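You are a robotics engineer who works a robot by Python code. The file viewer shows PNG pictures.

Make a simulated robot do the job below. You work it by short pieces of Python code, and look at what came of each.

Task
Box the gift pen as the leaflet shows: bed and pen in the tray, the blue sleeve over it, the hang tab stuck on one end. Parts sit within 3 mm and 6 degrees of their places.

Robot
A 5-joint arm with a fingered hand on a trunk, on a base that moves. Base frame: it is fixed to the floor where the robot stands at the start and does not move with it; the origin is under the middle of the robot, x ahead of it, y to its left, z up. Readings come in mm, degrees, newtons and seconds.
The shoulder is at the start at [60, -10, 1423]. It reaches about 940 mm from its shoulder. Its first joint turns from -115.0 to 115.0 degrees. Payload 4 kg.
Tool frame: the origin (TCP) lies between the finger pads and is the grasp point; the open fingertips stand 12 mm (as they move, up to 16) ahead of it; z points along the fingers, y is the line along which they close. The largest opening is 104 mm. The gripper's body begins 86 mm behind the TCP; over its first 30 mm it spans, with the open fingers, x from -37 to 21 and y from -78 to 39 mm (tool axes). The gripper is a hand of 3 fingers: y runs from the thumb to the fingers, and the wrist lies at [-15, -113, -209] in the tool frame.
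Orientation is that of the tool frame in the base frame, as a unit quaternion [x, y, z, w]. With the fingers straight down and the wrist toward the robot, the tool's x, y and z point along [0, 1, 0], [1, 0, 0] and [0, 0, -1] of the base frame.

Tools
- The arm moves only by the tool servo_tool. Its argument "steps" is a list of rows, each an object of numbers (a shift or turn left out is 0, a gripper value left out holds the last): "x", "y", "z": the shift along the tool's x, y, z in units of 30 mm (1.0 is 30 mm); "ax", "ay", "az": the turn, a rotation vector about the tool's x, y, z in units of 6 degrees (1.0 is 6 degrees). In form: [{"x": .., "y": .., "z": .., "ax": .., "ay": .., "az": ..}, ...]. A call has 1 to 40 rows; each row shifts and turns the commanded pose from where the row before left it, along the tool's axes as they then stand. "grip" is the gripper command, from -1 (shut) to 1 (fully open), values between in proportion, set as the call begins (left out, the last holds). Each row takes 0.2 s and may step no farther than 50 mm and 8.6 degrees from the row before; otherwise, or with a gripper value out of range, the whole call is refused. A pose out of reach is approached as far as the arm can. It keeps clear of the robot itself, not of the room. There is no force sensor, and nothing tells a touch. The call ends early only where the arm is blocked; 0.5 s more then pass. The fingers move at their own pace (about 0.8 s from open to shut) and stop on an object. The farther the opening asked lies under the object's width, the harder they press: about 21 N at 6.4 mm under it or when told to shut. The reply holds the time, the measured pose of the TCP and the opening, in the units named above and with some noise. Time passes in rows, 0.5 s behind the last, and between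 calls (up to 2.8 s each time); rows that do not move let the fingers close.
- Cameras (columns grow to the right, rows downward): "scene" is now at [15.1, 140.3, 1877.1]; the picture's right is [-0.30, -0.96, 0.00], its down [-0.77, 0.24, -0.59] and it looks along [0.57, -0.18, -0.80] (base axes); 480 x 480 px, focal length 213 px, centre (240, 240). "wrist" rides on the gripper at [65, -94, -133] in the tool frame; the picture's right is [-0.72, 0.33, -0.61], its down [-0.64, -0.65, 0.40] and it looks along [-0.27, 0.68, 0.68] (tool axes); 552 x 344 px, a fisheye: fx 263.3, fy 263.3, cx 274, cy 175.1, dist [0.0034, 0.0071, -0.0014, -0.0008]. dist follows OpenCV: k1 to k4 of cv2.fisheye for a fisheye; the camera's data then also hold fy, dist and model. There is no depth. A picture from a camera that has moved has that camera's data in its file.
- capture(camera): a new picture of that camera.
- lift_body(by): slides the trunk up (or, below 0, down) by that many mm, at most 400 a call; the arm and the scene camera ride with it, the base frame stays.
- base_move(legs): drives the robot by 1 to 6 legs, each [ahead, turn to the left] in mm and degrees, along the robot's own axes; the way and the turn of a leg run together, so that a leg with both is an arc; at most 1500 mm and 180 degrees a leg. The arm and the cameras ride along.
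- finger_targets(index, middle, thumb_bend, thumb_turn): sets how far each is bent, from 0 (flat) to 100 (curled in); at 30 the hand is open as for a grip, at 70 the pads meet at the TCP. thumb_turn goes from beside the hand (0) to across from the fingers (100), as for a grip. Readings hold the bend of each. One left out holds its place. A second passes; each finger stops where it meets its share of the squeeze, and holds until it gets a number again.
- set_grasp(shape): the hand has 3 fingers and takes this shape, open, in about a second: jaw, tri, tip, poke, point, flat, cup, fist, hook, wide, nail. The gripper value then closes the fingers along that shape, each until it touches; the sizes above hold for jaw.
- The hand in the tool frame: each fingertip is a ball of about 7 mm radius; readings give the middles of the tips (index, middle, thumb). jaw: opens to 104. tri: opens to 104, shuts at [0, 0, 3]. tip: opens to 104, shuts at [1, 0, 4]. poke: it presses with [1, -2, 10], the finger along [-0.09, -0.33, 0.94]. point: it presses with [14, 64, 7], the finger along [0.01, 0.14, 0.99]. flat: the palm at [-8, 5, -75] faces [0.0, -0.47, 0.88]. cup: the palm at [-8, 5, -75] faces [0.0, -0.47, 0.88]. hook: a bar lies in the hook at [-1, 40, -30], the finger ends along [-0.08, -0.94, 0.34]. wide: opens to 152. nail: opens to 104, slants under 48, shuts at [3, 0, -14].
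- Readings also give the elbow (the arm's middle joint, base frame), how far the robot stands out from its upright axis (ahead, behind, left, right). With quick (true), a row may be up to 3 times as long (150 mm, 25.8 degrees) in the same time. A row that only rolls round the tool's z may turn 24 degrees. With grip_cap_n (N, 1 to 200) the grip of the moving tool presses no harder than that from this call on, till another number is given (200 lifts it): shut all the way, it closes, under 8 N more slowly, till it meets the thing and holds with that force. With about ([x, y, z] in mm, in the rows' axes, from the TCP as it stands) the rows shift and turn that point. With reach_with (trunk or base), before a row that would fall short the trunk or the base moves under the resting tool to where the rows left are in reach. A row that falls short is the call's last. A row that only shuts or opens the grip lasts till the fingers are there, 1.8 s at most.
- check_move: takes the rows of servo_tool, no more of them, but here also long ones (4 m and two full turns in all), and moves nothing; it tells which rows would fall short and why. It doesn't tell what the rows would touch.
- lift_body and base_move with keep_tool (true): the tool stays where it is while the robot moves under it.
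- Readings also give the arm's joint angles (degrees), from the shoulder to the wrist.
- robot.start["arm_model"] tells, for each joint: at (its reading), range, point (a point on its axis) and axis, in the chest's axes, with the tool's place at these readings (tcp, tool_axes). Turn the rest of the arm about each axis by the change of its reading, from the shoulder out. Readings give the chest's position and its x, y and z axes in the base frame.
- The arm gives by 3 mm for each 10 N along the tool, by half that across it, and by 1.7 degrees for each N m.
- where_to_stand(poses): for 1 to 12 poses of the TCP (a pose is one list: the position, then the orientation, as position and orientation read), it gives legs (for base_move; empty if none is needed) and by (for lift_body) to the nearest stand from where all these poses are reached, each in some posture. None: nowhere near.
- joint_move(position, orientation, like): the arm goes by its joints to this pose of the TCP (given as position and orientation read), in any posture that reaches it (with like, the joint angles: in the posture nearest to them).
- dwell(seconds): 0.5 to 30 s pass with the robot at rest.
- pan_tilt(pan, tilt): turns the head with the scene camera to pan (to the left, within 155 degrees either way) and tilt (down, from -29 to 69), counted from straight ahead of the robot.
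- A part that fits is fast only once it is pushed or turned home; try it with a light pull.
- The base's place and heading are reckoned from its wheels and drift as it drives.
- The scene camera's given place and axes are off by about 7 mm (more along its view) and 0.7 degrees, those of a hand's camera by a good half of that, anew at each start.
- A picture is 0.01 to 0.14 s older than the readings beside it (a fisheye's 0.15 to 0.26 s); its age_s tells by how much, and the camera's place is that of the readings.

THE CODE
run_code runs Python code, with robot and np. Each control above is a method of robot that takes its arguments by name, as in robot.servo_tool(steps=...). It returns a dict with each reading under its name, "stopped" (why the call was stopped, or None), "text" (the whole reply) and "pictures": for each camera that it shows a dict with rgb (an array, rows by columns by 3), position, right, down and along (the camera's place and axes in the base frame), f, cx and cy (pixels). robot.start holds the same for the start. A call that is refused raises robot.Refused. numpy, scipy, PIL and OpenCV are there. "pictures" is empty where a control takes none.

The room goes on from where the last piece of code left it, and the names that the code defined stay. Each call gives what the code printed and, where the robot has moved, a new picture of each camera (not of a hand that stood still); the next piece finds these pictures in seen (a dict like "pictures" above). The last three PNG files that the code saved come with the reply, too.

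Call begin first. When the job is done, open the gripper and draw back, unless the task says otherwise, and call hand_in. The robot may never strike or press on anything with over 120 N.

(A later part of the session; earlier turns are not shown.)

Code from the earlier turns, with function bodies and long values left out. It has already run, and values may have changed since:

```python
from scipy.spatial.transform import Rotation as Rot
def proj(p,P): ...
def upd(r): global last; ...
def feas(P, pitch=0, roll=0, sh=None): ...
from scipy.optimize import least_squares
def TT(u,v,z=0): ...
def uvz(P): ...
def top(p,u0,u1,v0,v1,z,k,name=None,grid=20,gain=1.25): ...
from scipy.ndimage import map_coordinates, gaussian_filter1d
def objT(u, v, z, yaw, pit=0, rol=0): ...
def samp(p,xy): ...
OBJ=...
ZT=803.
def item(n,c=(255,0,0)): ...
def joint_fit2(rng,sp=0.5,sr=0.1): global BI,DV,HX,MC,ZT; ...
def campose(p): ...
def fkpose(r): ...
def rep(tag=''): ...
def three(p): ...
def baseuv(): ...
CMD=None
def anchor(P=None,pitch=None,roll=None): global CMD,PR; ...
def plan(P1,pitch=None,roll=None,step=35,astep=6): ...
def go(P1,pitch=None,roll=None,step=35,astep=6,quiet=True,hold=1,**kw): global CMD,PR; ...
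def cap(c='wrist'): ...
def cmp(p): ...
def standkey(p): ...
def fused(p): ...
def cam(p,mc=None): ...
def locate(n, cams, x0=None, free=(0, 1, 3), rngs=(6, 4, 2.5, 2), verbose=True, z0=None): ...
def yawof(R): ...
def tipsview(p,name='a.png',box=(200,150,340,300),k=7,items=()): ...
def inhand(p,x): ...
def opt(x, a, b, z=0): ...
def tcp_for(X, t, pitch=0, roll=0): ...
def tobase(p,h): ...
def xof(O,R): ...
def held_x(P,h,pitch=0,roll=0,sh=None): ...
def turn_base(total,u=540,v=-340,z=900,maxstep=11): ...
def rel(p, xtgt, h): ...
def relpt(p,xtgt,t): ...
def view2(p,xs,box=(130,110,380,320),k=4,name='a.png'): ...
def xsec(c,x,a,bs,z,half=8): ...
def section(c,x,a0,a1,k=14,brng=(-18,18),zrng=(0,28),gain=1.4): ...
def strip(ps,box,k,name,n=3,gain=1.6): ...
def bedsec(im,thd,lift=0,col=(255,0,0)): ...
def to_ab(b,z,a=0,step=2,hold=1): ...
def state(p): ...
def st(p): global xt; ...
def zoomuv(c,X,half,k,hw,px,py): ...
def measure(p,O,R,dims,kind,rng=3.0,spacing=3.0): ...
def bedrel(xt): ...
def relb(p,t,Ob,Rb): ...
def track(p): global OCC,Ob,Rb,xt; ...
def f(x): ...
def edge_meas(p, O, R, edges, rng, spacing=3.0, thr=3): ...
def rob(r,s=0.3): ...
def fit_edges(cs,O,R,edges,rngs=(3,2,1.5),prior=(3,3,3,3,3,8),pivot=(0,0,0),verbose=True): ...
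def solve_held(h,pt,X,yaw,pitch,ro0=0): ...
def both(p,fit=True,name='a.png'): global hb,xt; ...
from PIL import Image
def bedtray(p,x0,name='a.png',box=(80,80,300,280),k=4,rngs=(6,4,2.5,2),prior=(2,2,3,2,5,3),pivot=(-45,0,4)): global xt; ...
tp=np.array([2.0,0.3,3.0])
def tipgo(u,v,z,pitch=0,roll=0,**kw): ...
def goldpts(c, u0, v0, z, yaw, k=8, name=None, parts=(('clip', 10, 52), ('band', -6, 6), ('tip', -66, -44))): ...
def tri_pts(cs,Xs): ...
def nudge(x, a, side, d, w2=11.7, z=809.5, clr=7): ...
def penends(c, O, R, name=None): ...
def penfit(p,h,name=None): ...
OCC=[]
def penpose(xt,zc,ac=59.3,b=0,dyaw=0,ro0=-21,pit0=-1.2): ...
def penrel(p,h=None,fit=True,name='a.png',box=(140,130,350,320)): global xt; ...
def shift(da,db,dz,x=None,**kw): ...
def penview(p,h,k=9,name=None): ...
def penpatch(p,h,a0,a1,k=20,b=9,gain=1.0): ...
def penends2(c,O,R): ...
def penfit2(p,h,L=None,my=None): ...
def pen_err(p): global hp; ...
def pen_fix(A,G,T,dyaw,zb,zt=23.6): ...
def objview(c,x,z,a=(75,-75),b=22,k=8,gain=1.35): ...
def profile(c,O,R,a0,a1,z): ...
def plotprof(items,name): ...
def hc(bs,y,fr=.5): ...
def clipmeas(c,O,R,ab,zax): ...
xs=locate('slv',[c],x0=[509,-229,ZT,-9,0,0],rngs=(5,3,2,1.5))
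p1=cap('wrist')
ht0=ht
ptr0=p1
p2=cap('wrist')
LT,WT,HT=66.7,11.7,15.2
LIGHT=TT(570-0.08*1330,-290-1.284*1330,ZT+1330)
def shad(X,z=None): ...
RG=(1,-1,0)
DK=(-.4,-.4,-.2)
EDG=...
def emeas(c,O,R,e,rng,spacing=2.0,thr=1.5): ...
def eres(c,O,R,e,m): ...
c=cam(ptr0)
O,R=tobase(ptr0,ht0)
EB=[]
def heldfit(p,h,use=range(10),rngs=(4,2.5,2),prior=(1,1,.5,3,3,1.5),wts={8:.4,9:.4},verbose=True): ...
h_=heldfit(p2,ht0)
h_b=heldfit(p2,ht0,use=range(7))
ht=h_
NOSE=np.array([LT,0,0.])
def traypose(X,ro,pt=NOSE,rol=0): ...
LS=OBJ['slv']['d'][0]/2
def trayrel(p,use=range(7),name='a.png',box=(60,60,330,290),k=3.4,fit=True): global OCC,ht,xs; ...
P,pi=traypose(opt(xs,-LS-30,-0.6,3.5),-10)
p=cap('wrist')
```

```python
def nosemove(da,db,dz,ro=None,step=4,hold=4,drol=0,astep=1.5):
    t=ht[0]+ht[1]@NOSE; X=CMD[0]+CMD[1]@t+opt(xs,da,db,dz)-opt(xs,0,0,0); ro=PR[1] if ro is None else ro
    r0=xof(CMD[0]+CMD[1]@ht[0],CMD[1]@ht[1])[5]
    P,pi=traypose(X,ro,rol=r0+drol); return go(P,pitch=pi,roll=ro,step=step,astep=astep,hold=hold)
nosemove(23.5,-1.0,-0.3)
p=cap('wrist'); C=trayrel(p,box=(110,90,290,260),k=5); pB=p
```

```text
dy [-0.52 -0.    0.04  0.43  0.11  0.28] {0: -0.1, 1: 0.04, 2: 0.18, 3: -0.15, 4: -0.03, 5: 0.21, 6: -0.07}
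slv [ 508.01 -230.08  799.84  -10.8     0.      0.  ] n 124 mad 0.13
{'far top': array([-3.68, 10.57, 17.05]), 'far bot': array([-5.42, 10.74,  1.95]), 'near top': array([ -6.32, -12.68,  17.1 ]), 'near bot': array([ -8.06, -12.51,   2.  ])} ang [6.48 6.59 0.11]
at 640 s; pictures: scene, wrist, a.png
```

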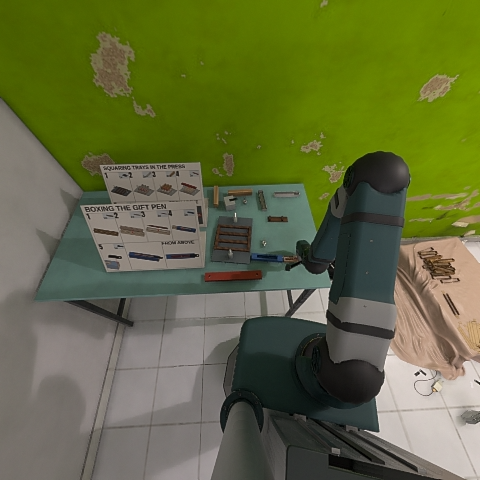

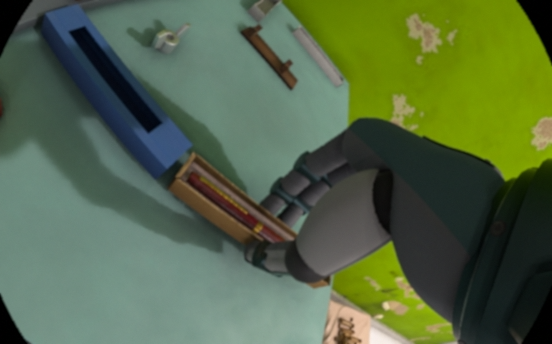

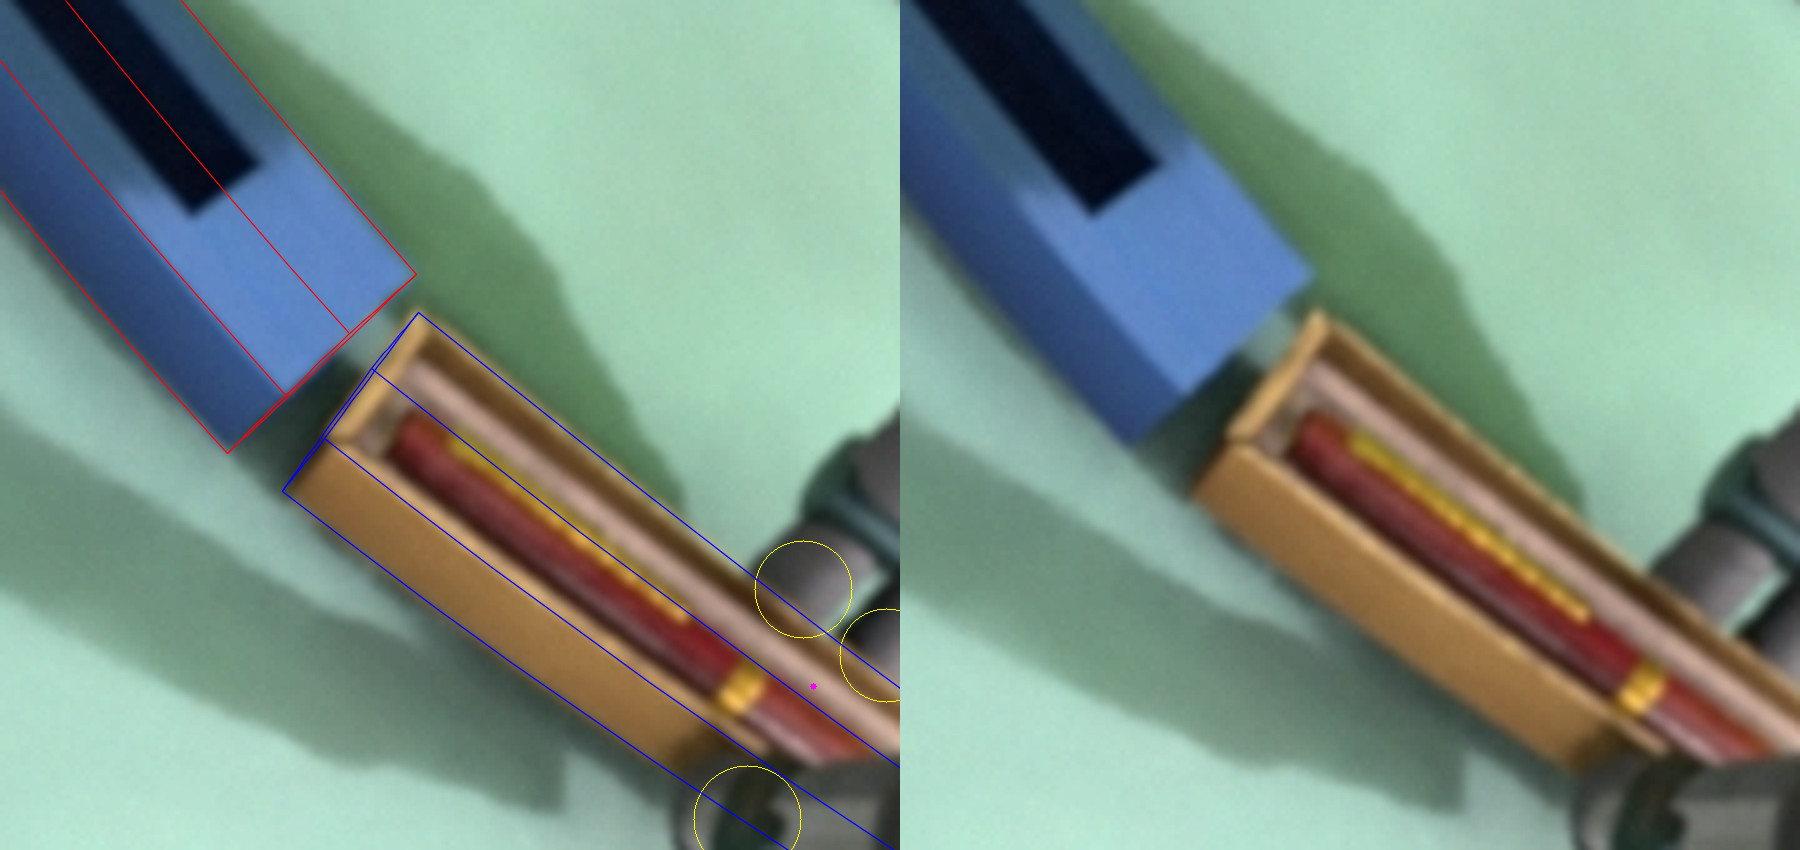

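```python
xs0=xs.copy()
nosemove(2.5,0.2,-0.4,step=2,hold=2)
nosemove(3.2,0.2,-0.1,step=1,hold=4)
p=cap('wrist'); C=trayrel(p,use=[0,1,3,4,5,6],box=(110,90,290,260),k=5); print(xs-xs0)
```

```text
dy [ 0.26 -0.02  0.03 -0.21  0.43  0.06] {0: -0.05, 1: 0.03, 3: -0.05, 4: -0.01, 5: 0.14, 6: -0.03}
slv [ 508.71 -226.88  799.84  -10.53    0.      0.  ] n 113 mad 0.14
{'far top': array([-0.32, 10.22, 16.31]), 'far bot': array([-2.2 , 10.4 ,  1.23]), 'near top': array([ -3.16, -13.01,  16.39]), 'near bot': array([ -5.04, -12.83,   1.31])} ang [7.   7.13 0.19]
[0.71 3.2  0.   0.27 0.   0.  ]
at 642 s; pictures: scene, wrist, a.png
```

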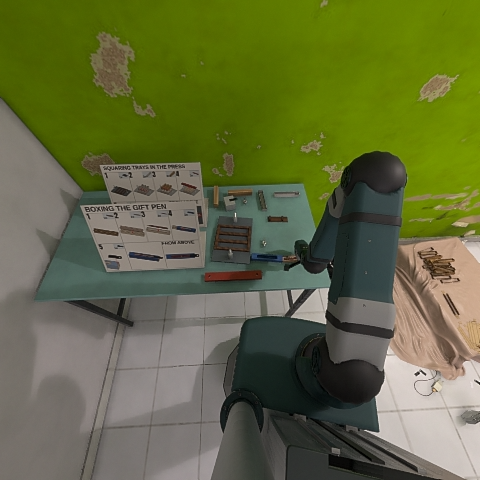

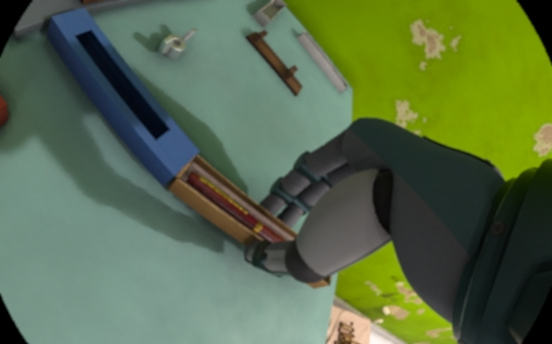

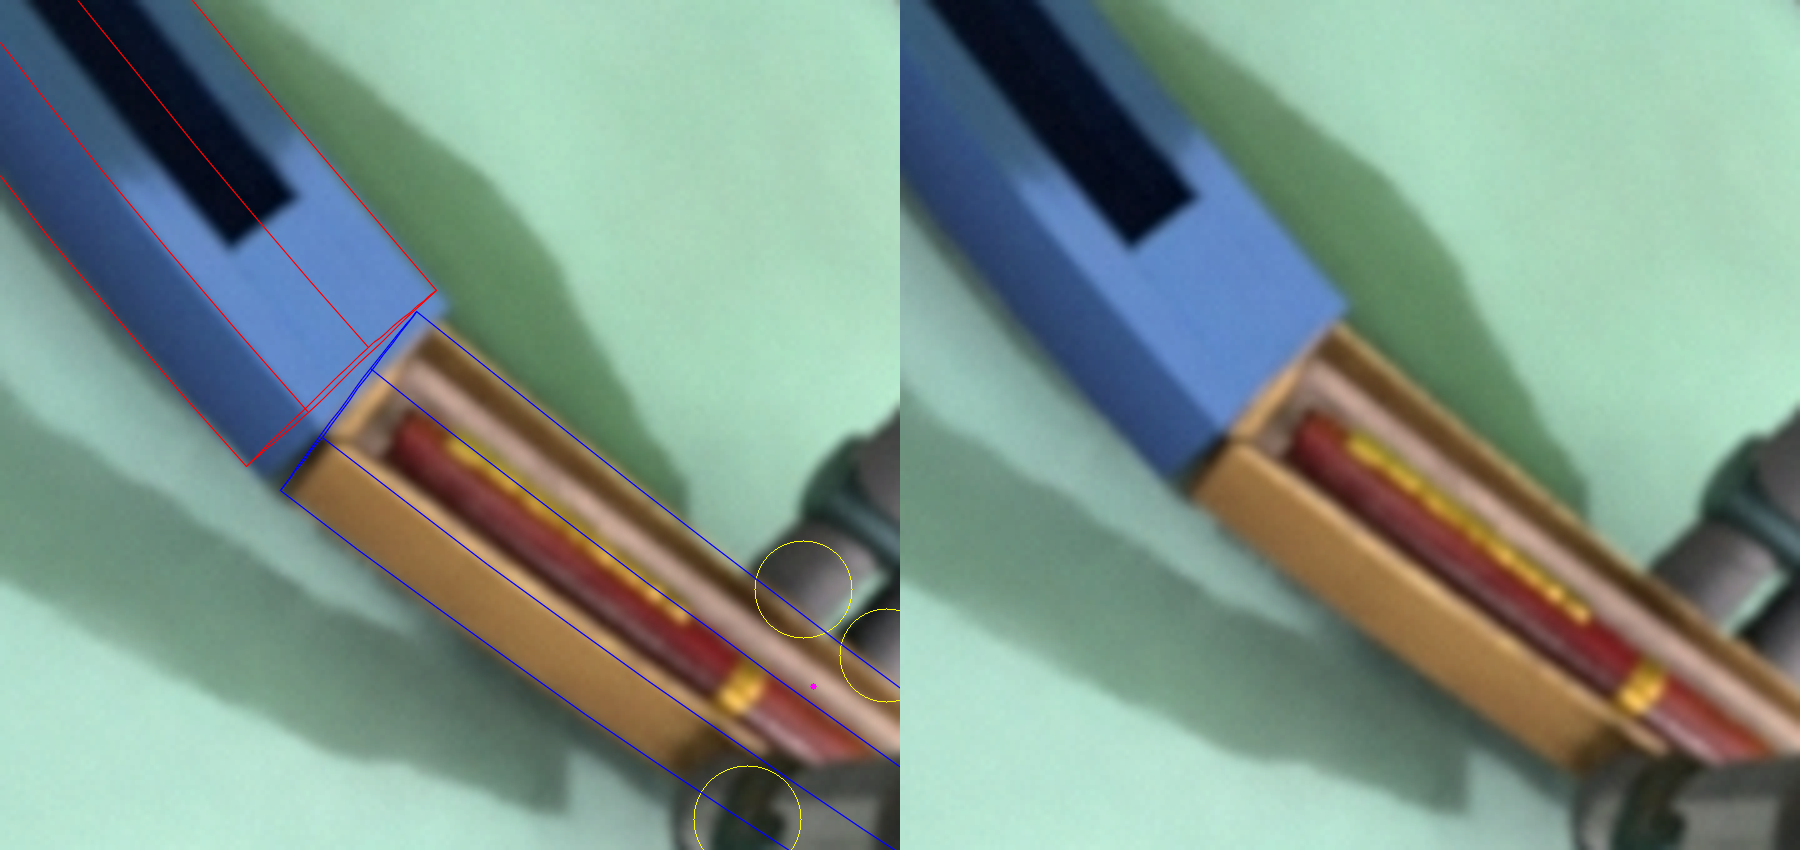

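```python
WS,HS=13.35,18.25; BR=(-1,0,1); BL=(.1,.3,.6)
SED=[((50,WS,0),(-60,WS,0),(0,0,-1),(0,-1,1),0),((50,-WS,HS),(-60,-WS,HS),(0,-1,0),(0,-1,1),0),((-44.6,-4.5,HS),(-44.6,4.5,HS),(1,0,0),BL,0),((30,6.4,HS),(-42,6.4,HS),(0,-1,0),BL,0)]
c=cam(pB); O,R=objT(*xs0); SB=[]
for e in SED:
    m=emeas(c,O,R,e,3); r=eres(c,O,R,e,m); SB.append(np.median(r)); print(len(r),np.round(np.median(r),2),np.round(r.std(),2))
def slvfit(c,x,rngs=(5,3,2),use=range(4)):
    x=np.array(x,float)
    for rng in rngs:
        M=[(k,emeas(c,*objT(*x),SED[k],rng)) for k in use]; M=[(k,m) for k,m in M if len(m)]
        def f(y):
            xx=x.copy(); xx[[0,1,3]]=y
            return np.r_[np.concatenate([rob(eres(c,*objT(*xx),SED[k],m)-SB[k])*3/np.sqrt(max(len(m[0]),4)) for k,m in M]),(y-x[[0,1,3]])/50]
        x[[0,1,3]]=least_squares(f,x[[0,1,3]]).x
    return x
def trayrel(p,use=(0,1,4,5,6),name='a.png',box=(110,90,290,260),k=5,fit=True):
    global xs,ht
    c=cam(p)
    if fit: ht=heldfit(p,ht,use=use,rngs=(2.5,2),prior=(.4,.4,.2,1.5,1,.6))
    O,R=tobase(p,ht); xs=slvfit(c,xs); print('slv',xs[[0,1,3]])
    Os,Rs=objT(*xs); f=lambda q:(Rs.T@(O+R@np.array(q,float)-Os))*[1,-1,1]+[LS,0,0]
    C={'far top':f((LT,-WT,HT)),'far bot':f((LT,-WT,0)),'near top':f((LT,WT,HT)),'near bot':f((LT,WT,0))}
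    print(C,'ang',Rot.from_matrix(Rs.T@R).as_euler('ZYX',degrees=True))
    if name: view2(p,[(Os,Rs,OBJ['slv']['d'],(255,0,0)),(O,R,OBJ['tray']['d'],(0,0,255))],box=box,k=k,name=name)
    return C
xs=xs0.copy(); trayrel(p,name=None)
nosemove(-0.2,2.3,0.3,step=1,hold=3)
p=cap('wrist'); trayrel(p,name=None)
nosemove(4,0.2,0,step=1,hold=4)
p=cap('wrist'); C=trayrel(p)
```

```text
78 0.2 0.13
76 0.23 0.23
6 -0.2 0.02
54 0.57 0.06
dy [-0.07  0.01  0.01  0.05 -0.07  0.03] {0: -0.04, 1: 0.04, 4: -0.01, 5: 0.13, 6: -0.03}
slv [ 508.2  -229.68  -10.49]
{'far top': array([ 2.47, 10.11, 16.41]), 'far bot': array([ 0.61, 10.28,  1.33]), 'near top': array([ -0.38, -13.12,  16.51]), 'near bot': array([ -2.24, -12.95,   1.42])} ang [7.02 7.06 0.23]
dy [-0.12  0.19  0.   -0.42  0.11  0.02] {0: -0.03, 1: 0.01, 4: -0.04, 5: 0.12, 6: 0.0}
slv [ 509.11 -229.39  -10.24]
{'far top': array([ 2.47, 11.53, 16.1 ]), 'far bot': array([ 0.62, 11.69,  1.01]), 'near top': array([ -0.1 , -11.73,  16.16]), 'near bot': array([ -1.95, -11.57,   1.07])} ang [6.34 7.02 0.16]
dy [-0.18  0.06  0.03 -0.12  0.67  0.04] {0: -0.06, 1: 0.01, 4: -0.05, 5: 0.17, 6: -0.02}
slv [ 509.76 -227.     -9.71]
{'far top': array([ 4.2 , 11.34, 16.38]), 'far bot': array([ 2.18, 11.5 ,  1.32]), 'near top': array([  1.67, -11.93,  16.46]), 'near bot': array([ -0.35, -11.76,   1.4 ])} ang [6.23 7.67 0.2 ]
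at 646 s; pictures: scene, wrist, a.png
```

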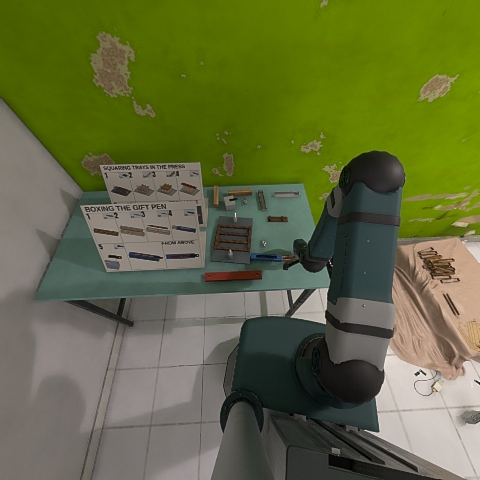

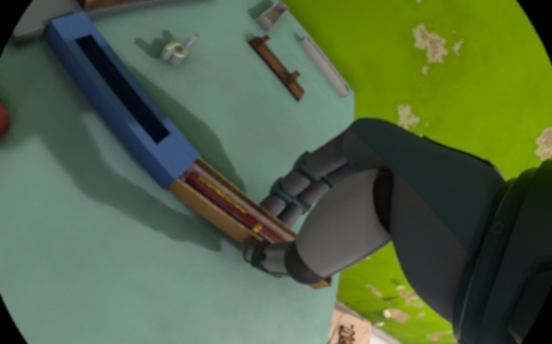

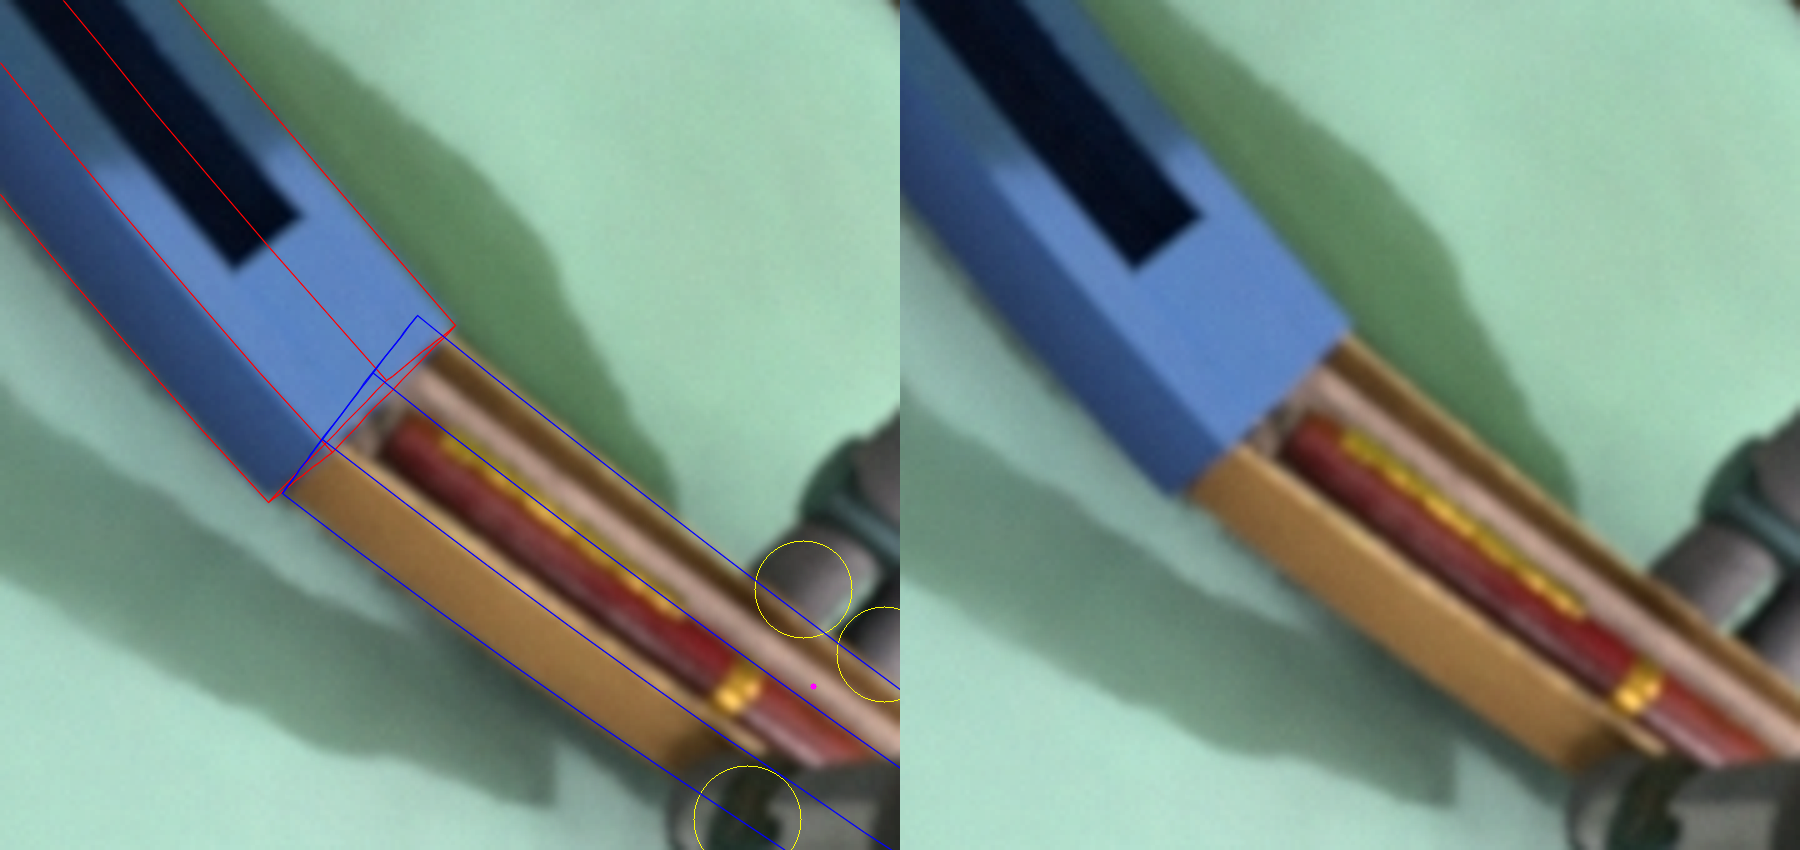

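```python
nosemove(1.5,0.2,1.2,ro=-6.5,step=1,hold=2,astep=1)
p=cap('wrist'); trayrel(p,name=None)
nosemove(6,0.2,0,ro=-4,step=1.5,hold=4,astep=1)
p=cap('wrist'); C=trayrel(p)
```

```text
dy [-0.06  0.08 -0.02  1.15  0.34  0.01] {0: -0.01, 1: 0.12, 4: -0.02, 5: 0.12, 6: -0.03}
slv [ 508.96 -226.94   -9.8 ]
{'far top': array([ 4.13, 11.24, 16.57]), 'far bot': array([ 2.58, 11.3 ,  1.45]), 'near top': array([  2.26, -12.08,  16.66]), 'near bot': array([  0.71, -12.02,   1.54])} ang [4.61 5.86 0.24]
dy [-0.09 -0.15  0.04 -1.25 -0.35 -0.13] {0: 0.01, 1: 0.06, 4: 0.01, 5: 0.13, 6: 0.02}
slv [ 510.76 -227.13   -9.56]
{'far top': array([ 8.76, 11.31, 17.08]), 'far bot': array([ 7.73, 11.31,  1.92]), 'near top': array([  8.1 , -12.08,  17.12]), 'near bot': array([  7.06, -12.08,   1.96])} ang [1.64 3.91 0.1 ]
at 649 s; pictures: scene, wrist, a.png
```

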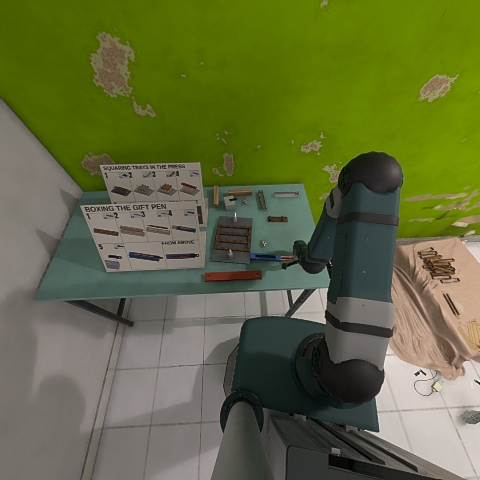

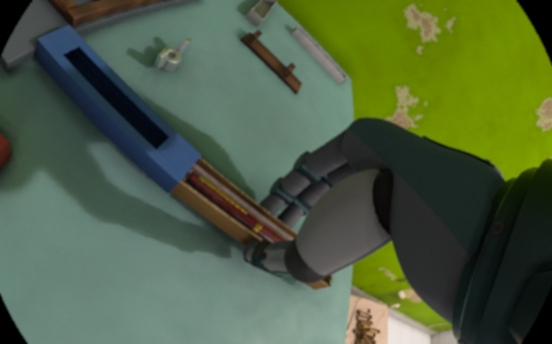

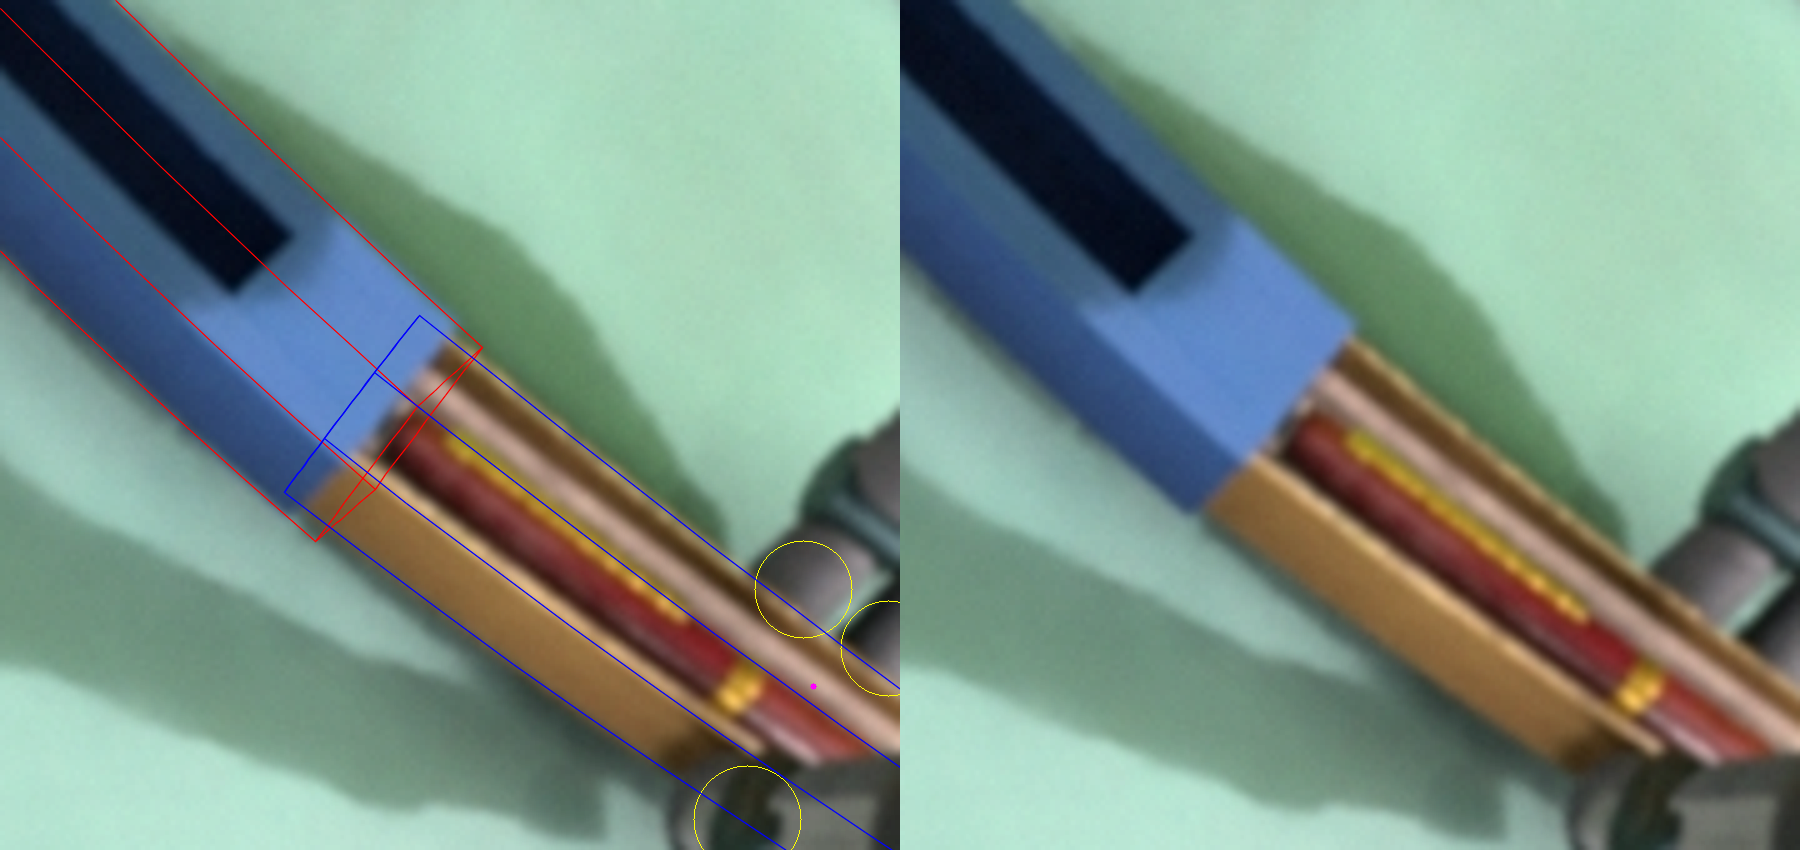

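```python
def slvfit0(c,x):
    # coarse lengthwise search on the window's right end
    x=np.array(x,float); O,R=objT(*x); As=np.arange(-58,-28,.25); A,B=np.meshgrid(As,np.linspace(1,4.5,5))
    y=samp(c,proj(c,O+np.stack([A,-B,0*A+HS],-1)@R.T)).astype(float).mean(0)@np.array(BL)
    g=-gaussian_filter1d(np.log(y+10),3,order=1); da=As[np.argmax(g)]+44.6
    x[:2]=uvz(O+R[:,0]*da)[:2]; return x
_slvfit=slvfit
def slvfit(c,x,rngs=(4,2.5,2),use=range(4)): return _slvfit(c,slvfit0(c,x),rngs,use)
trayrel(p,name=None,fit=False)
nosemove(8,0.2,0,ro=-2.5,step=1.5,hold=4,astep=1)
p=cap('wrist'); C=trayrel(p)
top(cam(p),460,560,-330,-130,ZT+8,6,'b.png');
```

```text
slv [ 511.44 -223.09   -9.56]
{'far top': array([ 4.66, 11.31, 17.08]), 'far bot': array([ 3.63, 11.31,  1.92]), 'near top': array([  3.99, -12.08,  17.12]), 'near bot': array([  2.96, -12.08,   1.96])} ang [1.65 3.91 0.1 ]
dy [-0.03 -0.01  0.02 -0.24 -0.23 -0.07] {0: -0.0, 1: 0.02, 4: 0.0, 5: 0.03, 6: 0.02}
slv [ 511.82 -222.78   -9.37]
{'far top': array([12.28, 10.61, 18.01]), 'far bot': array([11.54, 10.62,  2.83]), 'near top': array([ 11.8 , -12.79,  18.02]), 'near bot': array([ 11.05, -12.78,   2.84])} ang [1.2  2.82 0.02]
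at 651 s; pictures: scene, wrist, a.png, b.png
```

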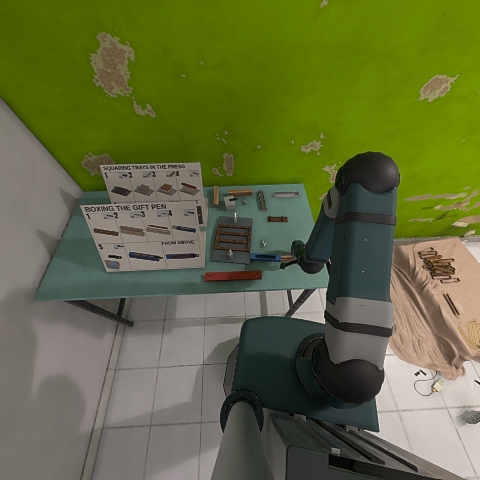

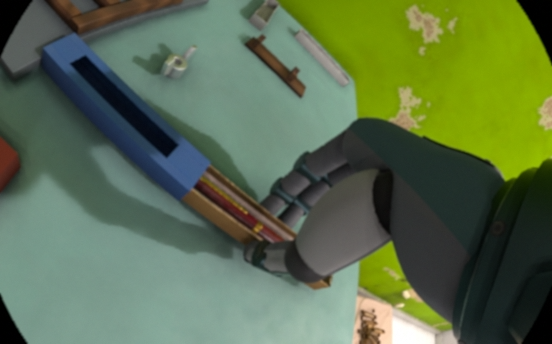

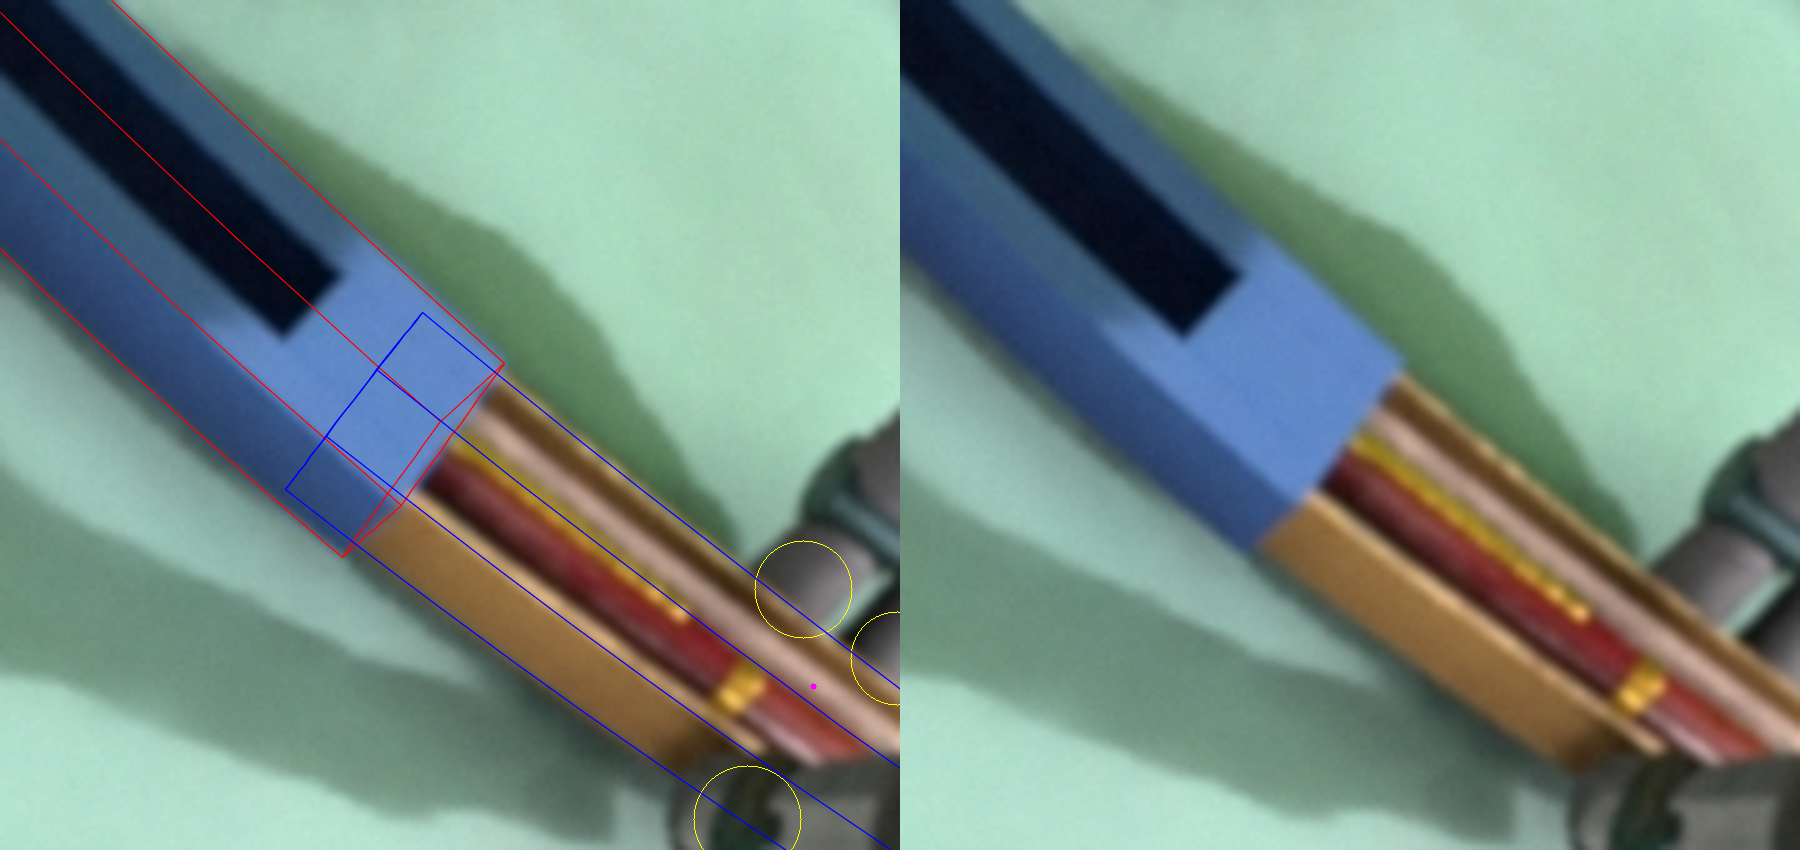

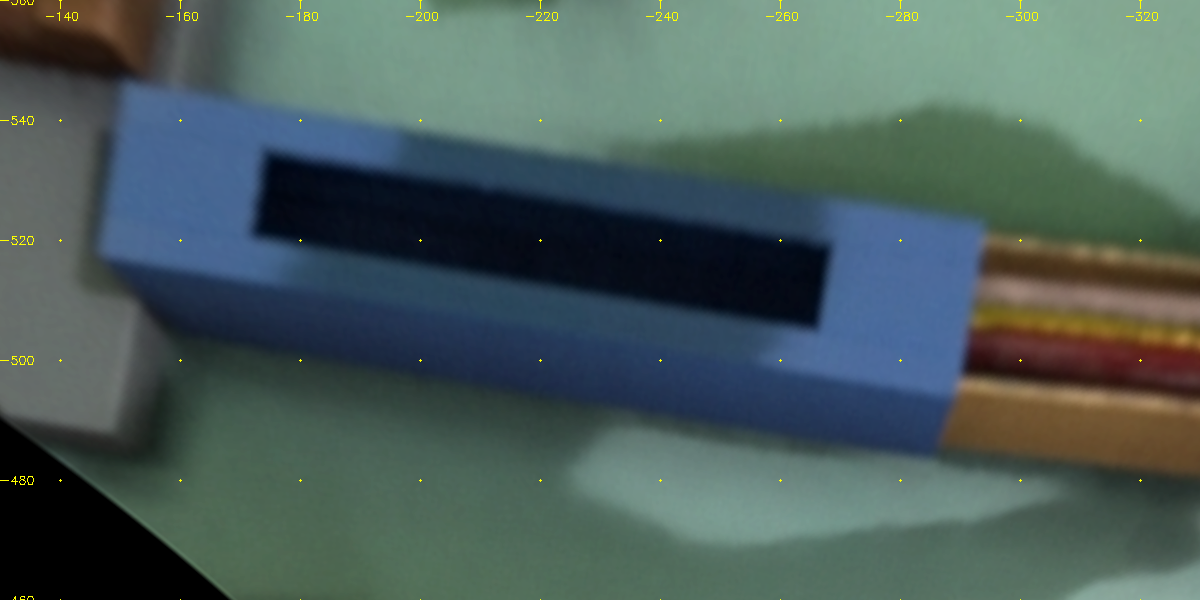

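```python
nosemove(6,0.2,-0.6,ro=-0.3,step=1.5,hold=2,astep=1)
p=cap('wrist'); C=trayrel(p,name=None)
nosemove(12,0.2,-0.4,ro=1.3,step=2,hold=4,astep=1)
p=cap('wrist'); C=trayrel(p,use=(4,5),box=(110,90,340,300),k=4)
```

```text
dy [-0.08 -0.02  0.02  1.01  0.49  0.22] {0: -0.08, 1: 0.06, 4: 0.03, 5: 0.08, 6: -0.08}
slv [ 510.99 -223.     -9.02]
{'far top': array([17.63, 11.49, 16.91]), 'far bot': array([17.18, 11.39,  1.72]), 'near top': array([ 17.46, -11.91,  17.07]), 'near bot': array([ 17.02, -12.  ,   1.87])} ang [0.42 1.67 0.37]
dy [-0.03  0.01  0.01 -0.02  0.01 -0.09] {4: 0.01, 5: 0.02}
slv [ 510.24 -222.25   -9.42]
{'far top': array([29.2 , 11.44, 16.19]), 'far bot': array([29.  , 11.34,  0.99]), 'near top': array([ 28.74, -11.96,  16.34]), 'near bot': array([ 28.53, -12.05,   1.14])} ang [1.14 0.77 0.37]
at 655 s; pictures: scene, wrist, a.png
```

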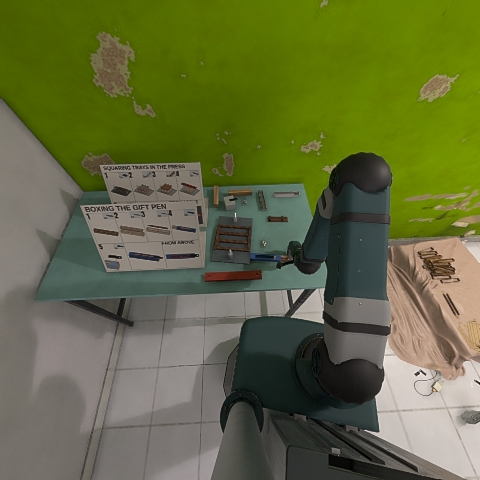

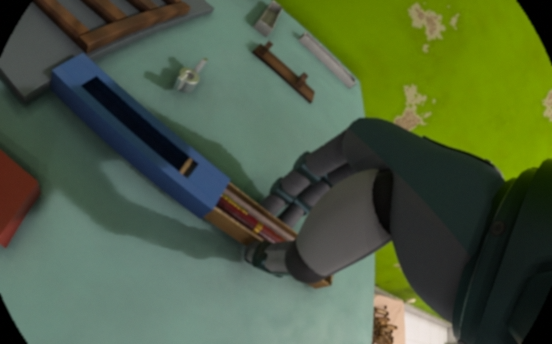

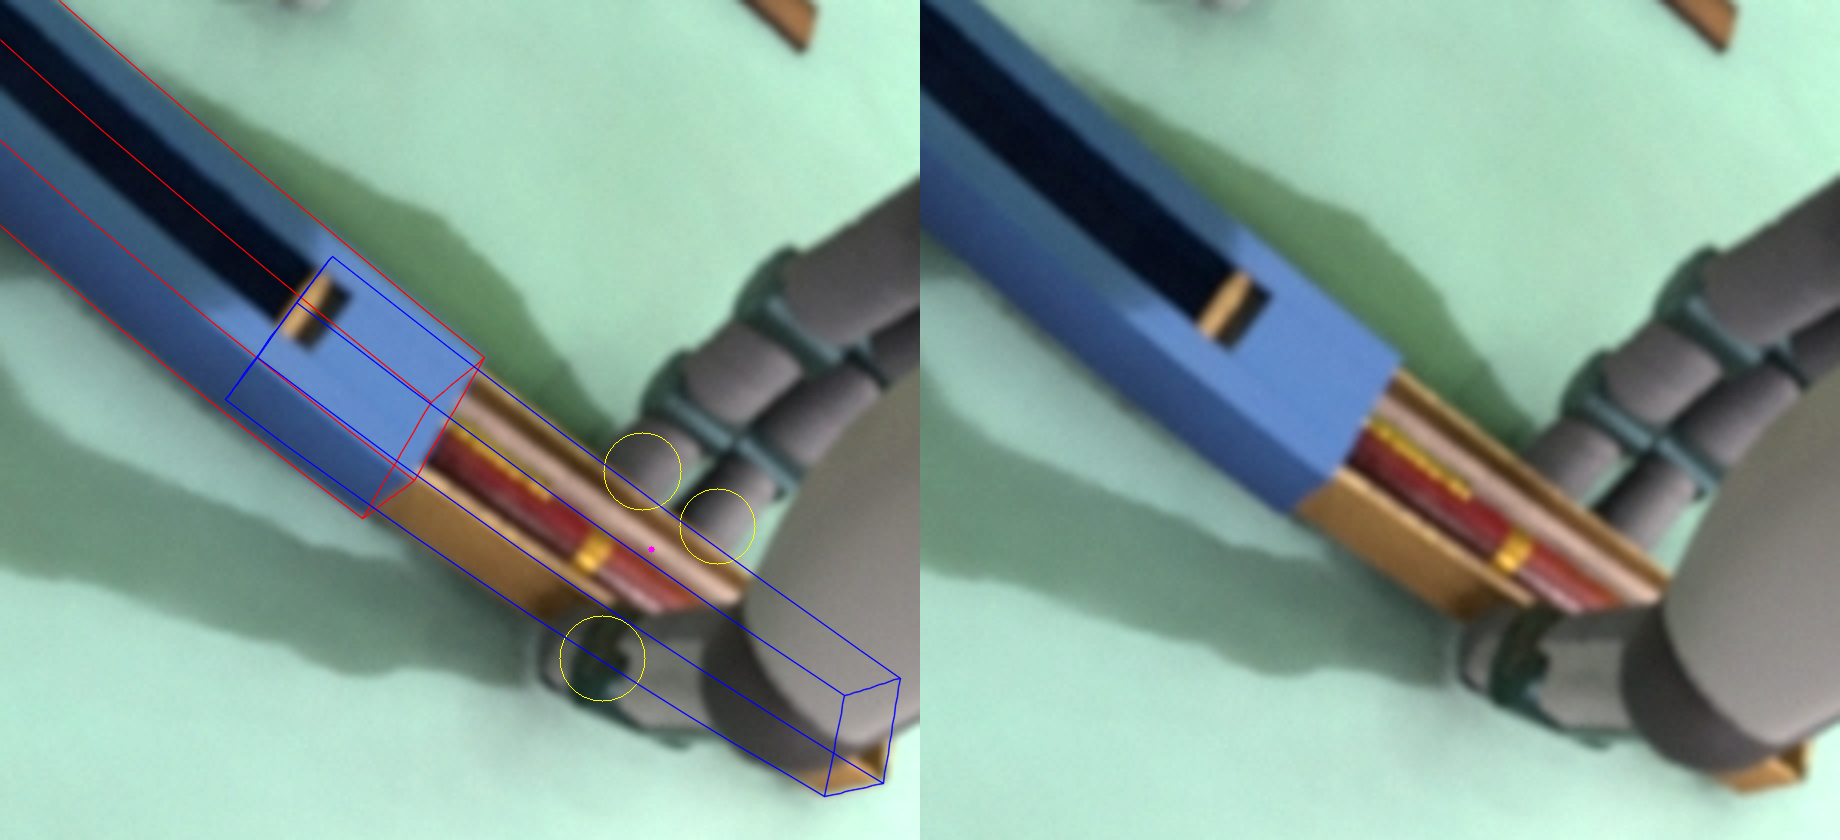

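```python
xt=xof(*tobase(p,ht)); xt[2]=ZT+.5; xt[4:]=0; print(xt)
upd(robot.servo_tool(steps=[{}]*3,grip=-0.2,grip_cap_n=12))
go(CMD[0]+[0,0,45],step=12)
upd(robot.set_grasp(shape='poke'))
def overview(x,a=20,pitch=14,z=862,b=0):
    # put the camera straight above object point a
    P=opt(x,a,b,0)+[0,0,z-ZT]
    for i in range(8):
        R=feas(P,pitch,0); cp=P+R@np.array([65,-94,-133.]); e=opt(x,a,b,0)-cp; e[2]=0; P=P+e
    go(P,pitch=pitch,roll=0,step=25,hold=4); return cap('wrist')
p=overview(xt,a=25); c=cam(p)
xs=slvfit(c,xs); OCC=[(*objT(*xs),OBJ['slv']['d'])]
xt=locate('tray',[c],x0=xt,rngs=(4,3,2)); OCC=[]; print(xs)
Image.fromarray(objview(c,xt,10,a=(100,-75),k=8)).save('a.png')
def clipmeas2(c,x,ab=3.7,zax=8.8,ca=(15,28)):
    O,R=objT(*x); zax=zax-(x[2]-ZT)
    gold=lambda q:np.clip((np.minimum(q[:,0],q[:,1]*1.15)-q[:,2])/(q.sum(1)+10),0,9)
    red=lambda q:np.clip((q[:,0]-q[:,1])/(q.sum(1)+10),0,9)
    bs,qc=profile(c,O,R,ab+ca[0],ab+ca[1],zax+5.3); _,qb=profile(c,O,R,ab-1.2,ab+1.2,zax); _,q4=profile(c,O,R,ab-58,ab-53,zax); _,q3=profile(c,O,R,ab-30,ab-8,zax)
    print('clip',np.round(hc(bs,gold(qc)),2),'band',np.round(hc(bs,gold(qb),.3),2),'cone',np.round(hc(bs,gold(q4)),2),'barrel',np.round(hc(bs,red(q3),.22),2))
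    return [(bs,gold(qc)*2.5,(200,160,0)),(bs,gold(qb)*2.5,(0,150,0)),(bs,red(q3)*2.5,(0,0,0))]
plotprof([clipmeas2(c,xt)],'b.png')
```

```text
[ 493.96 -326.27  800.34   -8.28    0.      0.  ]
tray [ 494.04 -327.12  800.34   -8.7     0.      0.  ] n 98 mad 0.20
[ 512.22 -216.58  799.84   -9.51    0.      0.  ]
cam in obj [ 30.04  -2.79 212.37]
clip [2.38 3.65] band [0.88 9.95] cone [0.63 7.65] barrel [1.1 9.5]
at 661 s; pictures: scene, wrist, a.png, b.png
```

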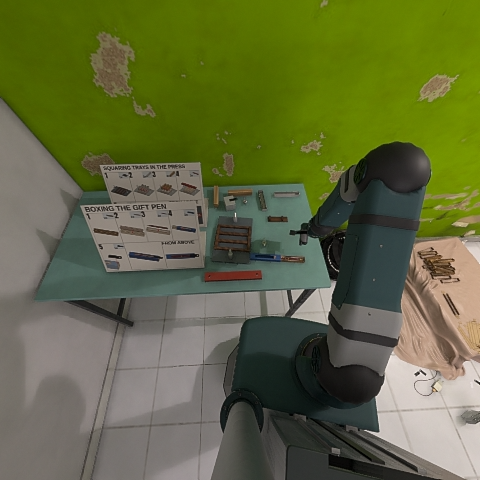

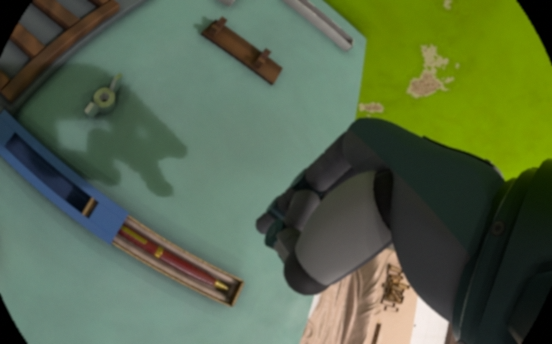

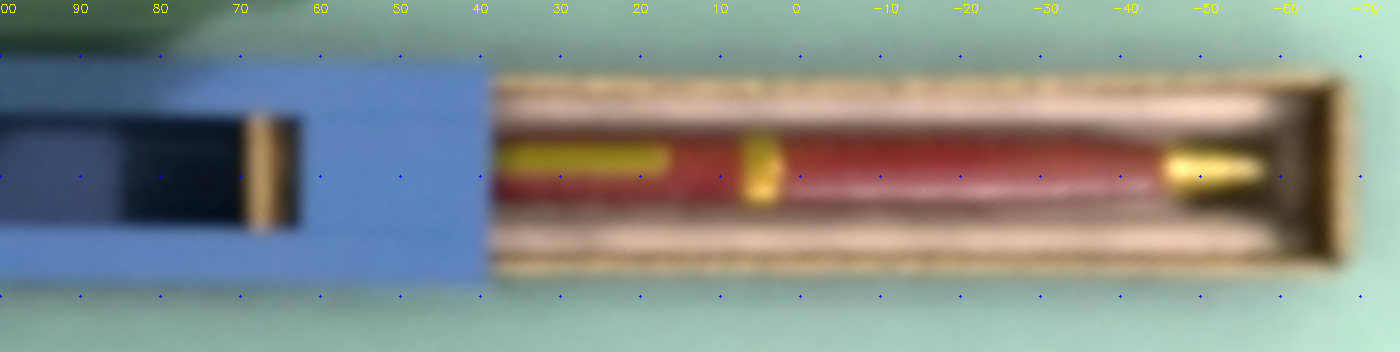

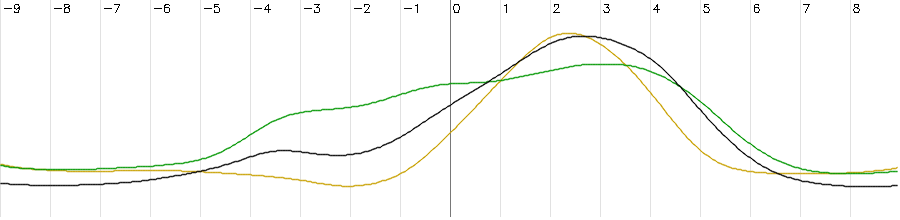

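```python
xs=np.array([510.3,-222.5,ZT,-9.45,0,0])
def tipobj(x,a,b,z,**kw):
    q=uvz(opt(x,a,b,0)); return tipgo(q[0],q[1],ZT+z,**kw)
def penroll(b0,b1,z,a=-12):
    tipobj(xt,a,b0,45,step=25,hold=1); tipobj(xt,a,b0,25,step=8,hold=2); tipobj(xt,a,b0,z,step=1.5,hold=3)
    pa=cap('wrist')
    tipobj(xt,a,b1,z,step=.6,hold=4)
    pb=cap('wrist'); 
    for q in (pa,pb):
        P,R=fused(q); Ot,Rt=objT(*xt); print('ball',(Rt.T@(P+R@tp-Ot))*[1,-1,1]+[0,0,xt[2]-ZT],q['reading']['fingertips'][0])
    tipobj(xt,a,b1,28,step=3,hold=0); tipobj(xt,a,b1,50,step=15,hold=0)
    return pa,pb
pa,pb=penroll(2.0,-0.6,20.8)
p=overview(xt,a=25); c=cam(p)
OCC=[(*objT(*xs),OBJ['slv']['d'])]; xt=locate('tray',[c],x0=xt,rngs=(4,3,2)); OCC=[]
Image.fromarray(objview(c,xt,10,a=(100,-75),k=8)).save('a.png'); _=clipmeas2(c,xt)
Image.fromarray(np.hstack([tipsview(q,None,(190,160,330,290),6) for q in (pa,pb)])).save('b.png')
```

```text
ball [-11.13   1.97  20.57] [1.9, 1.2, 2.8]
ball [-12.36   0.38  20.47] [1.9, 1.2, 2.8]
tray [ 493.78 -326.84  800.34   -8.68    0.      0.  ] n 94 mad 0.19
cam in obj [ 30.84  -1.62 213.24]
clip [2.43 3.65] band [0.88 9.85] cone [0.63 7.65] barrel [1.05 9.5 ]
at 670 s; pictures: scene, wrist, a.png, b.png
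```

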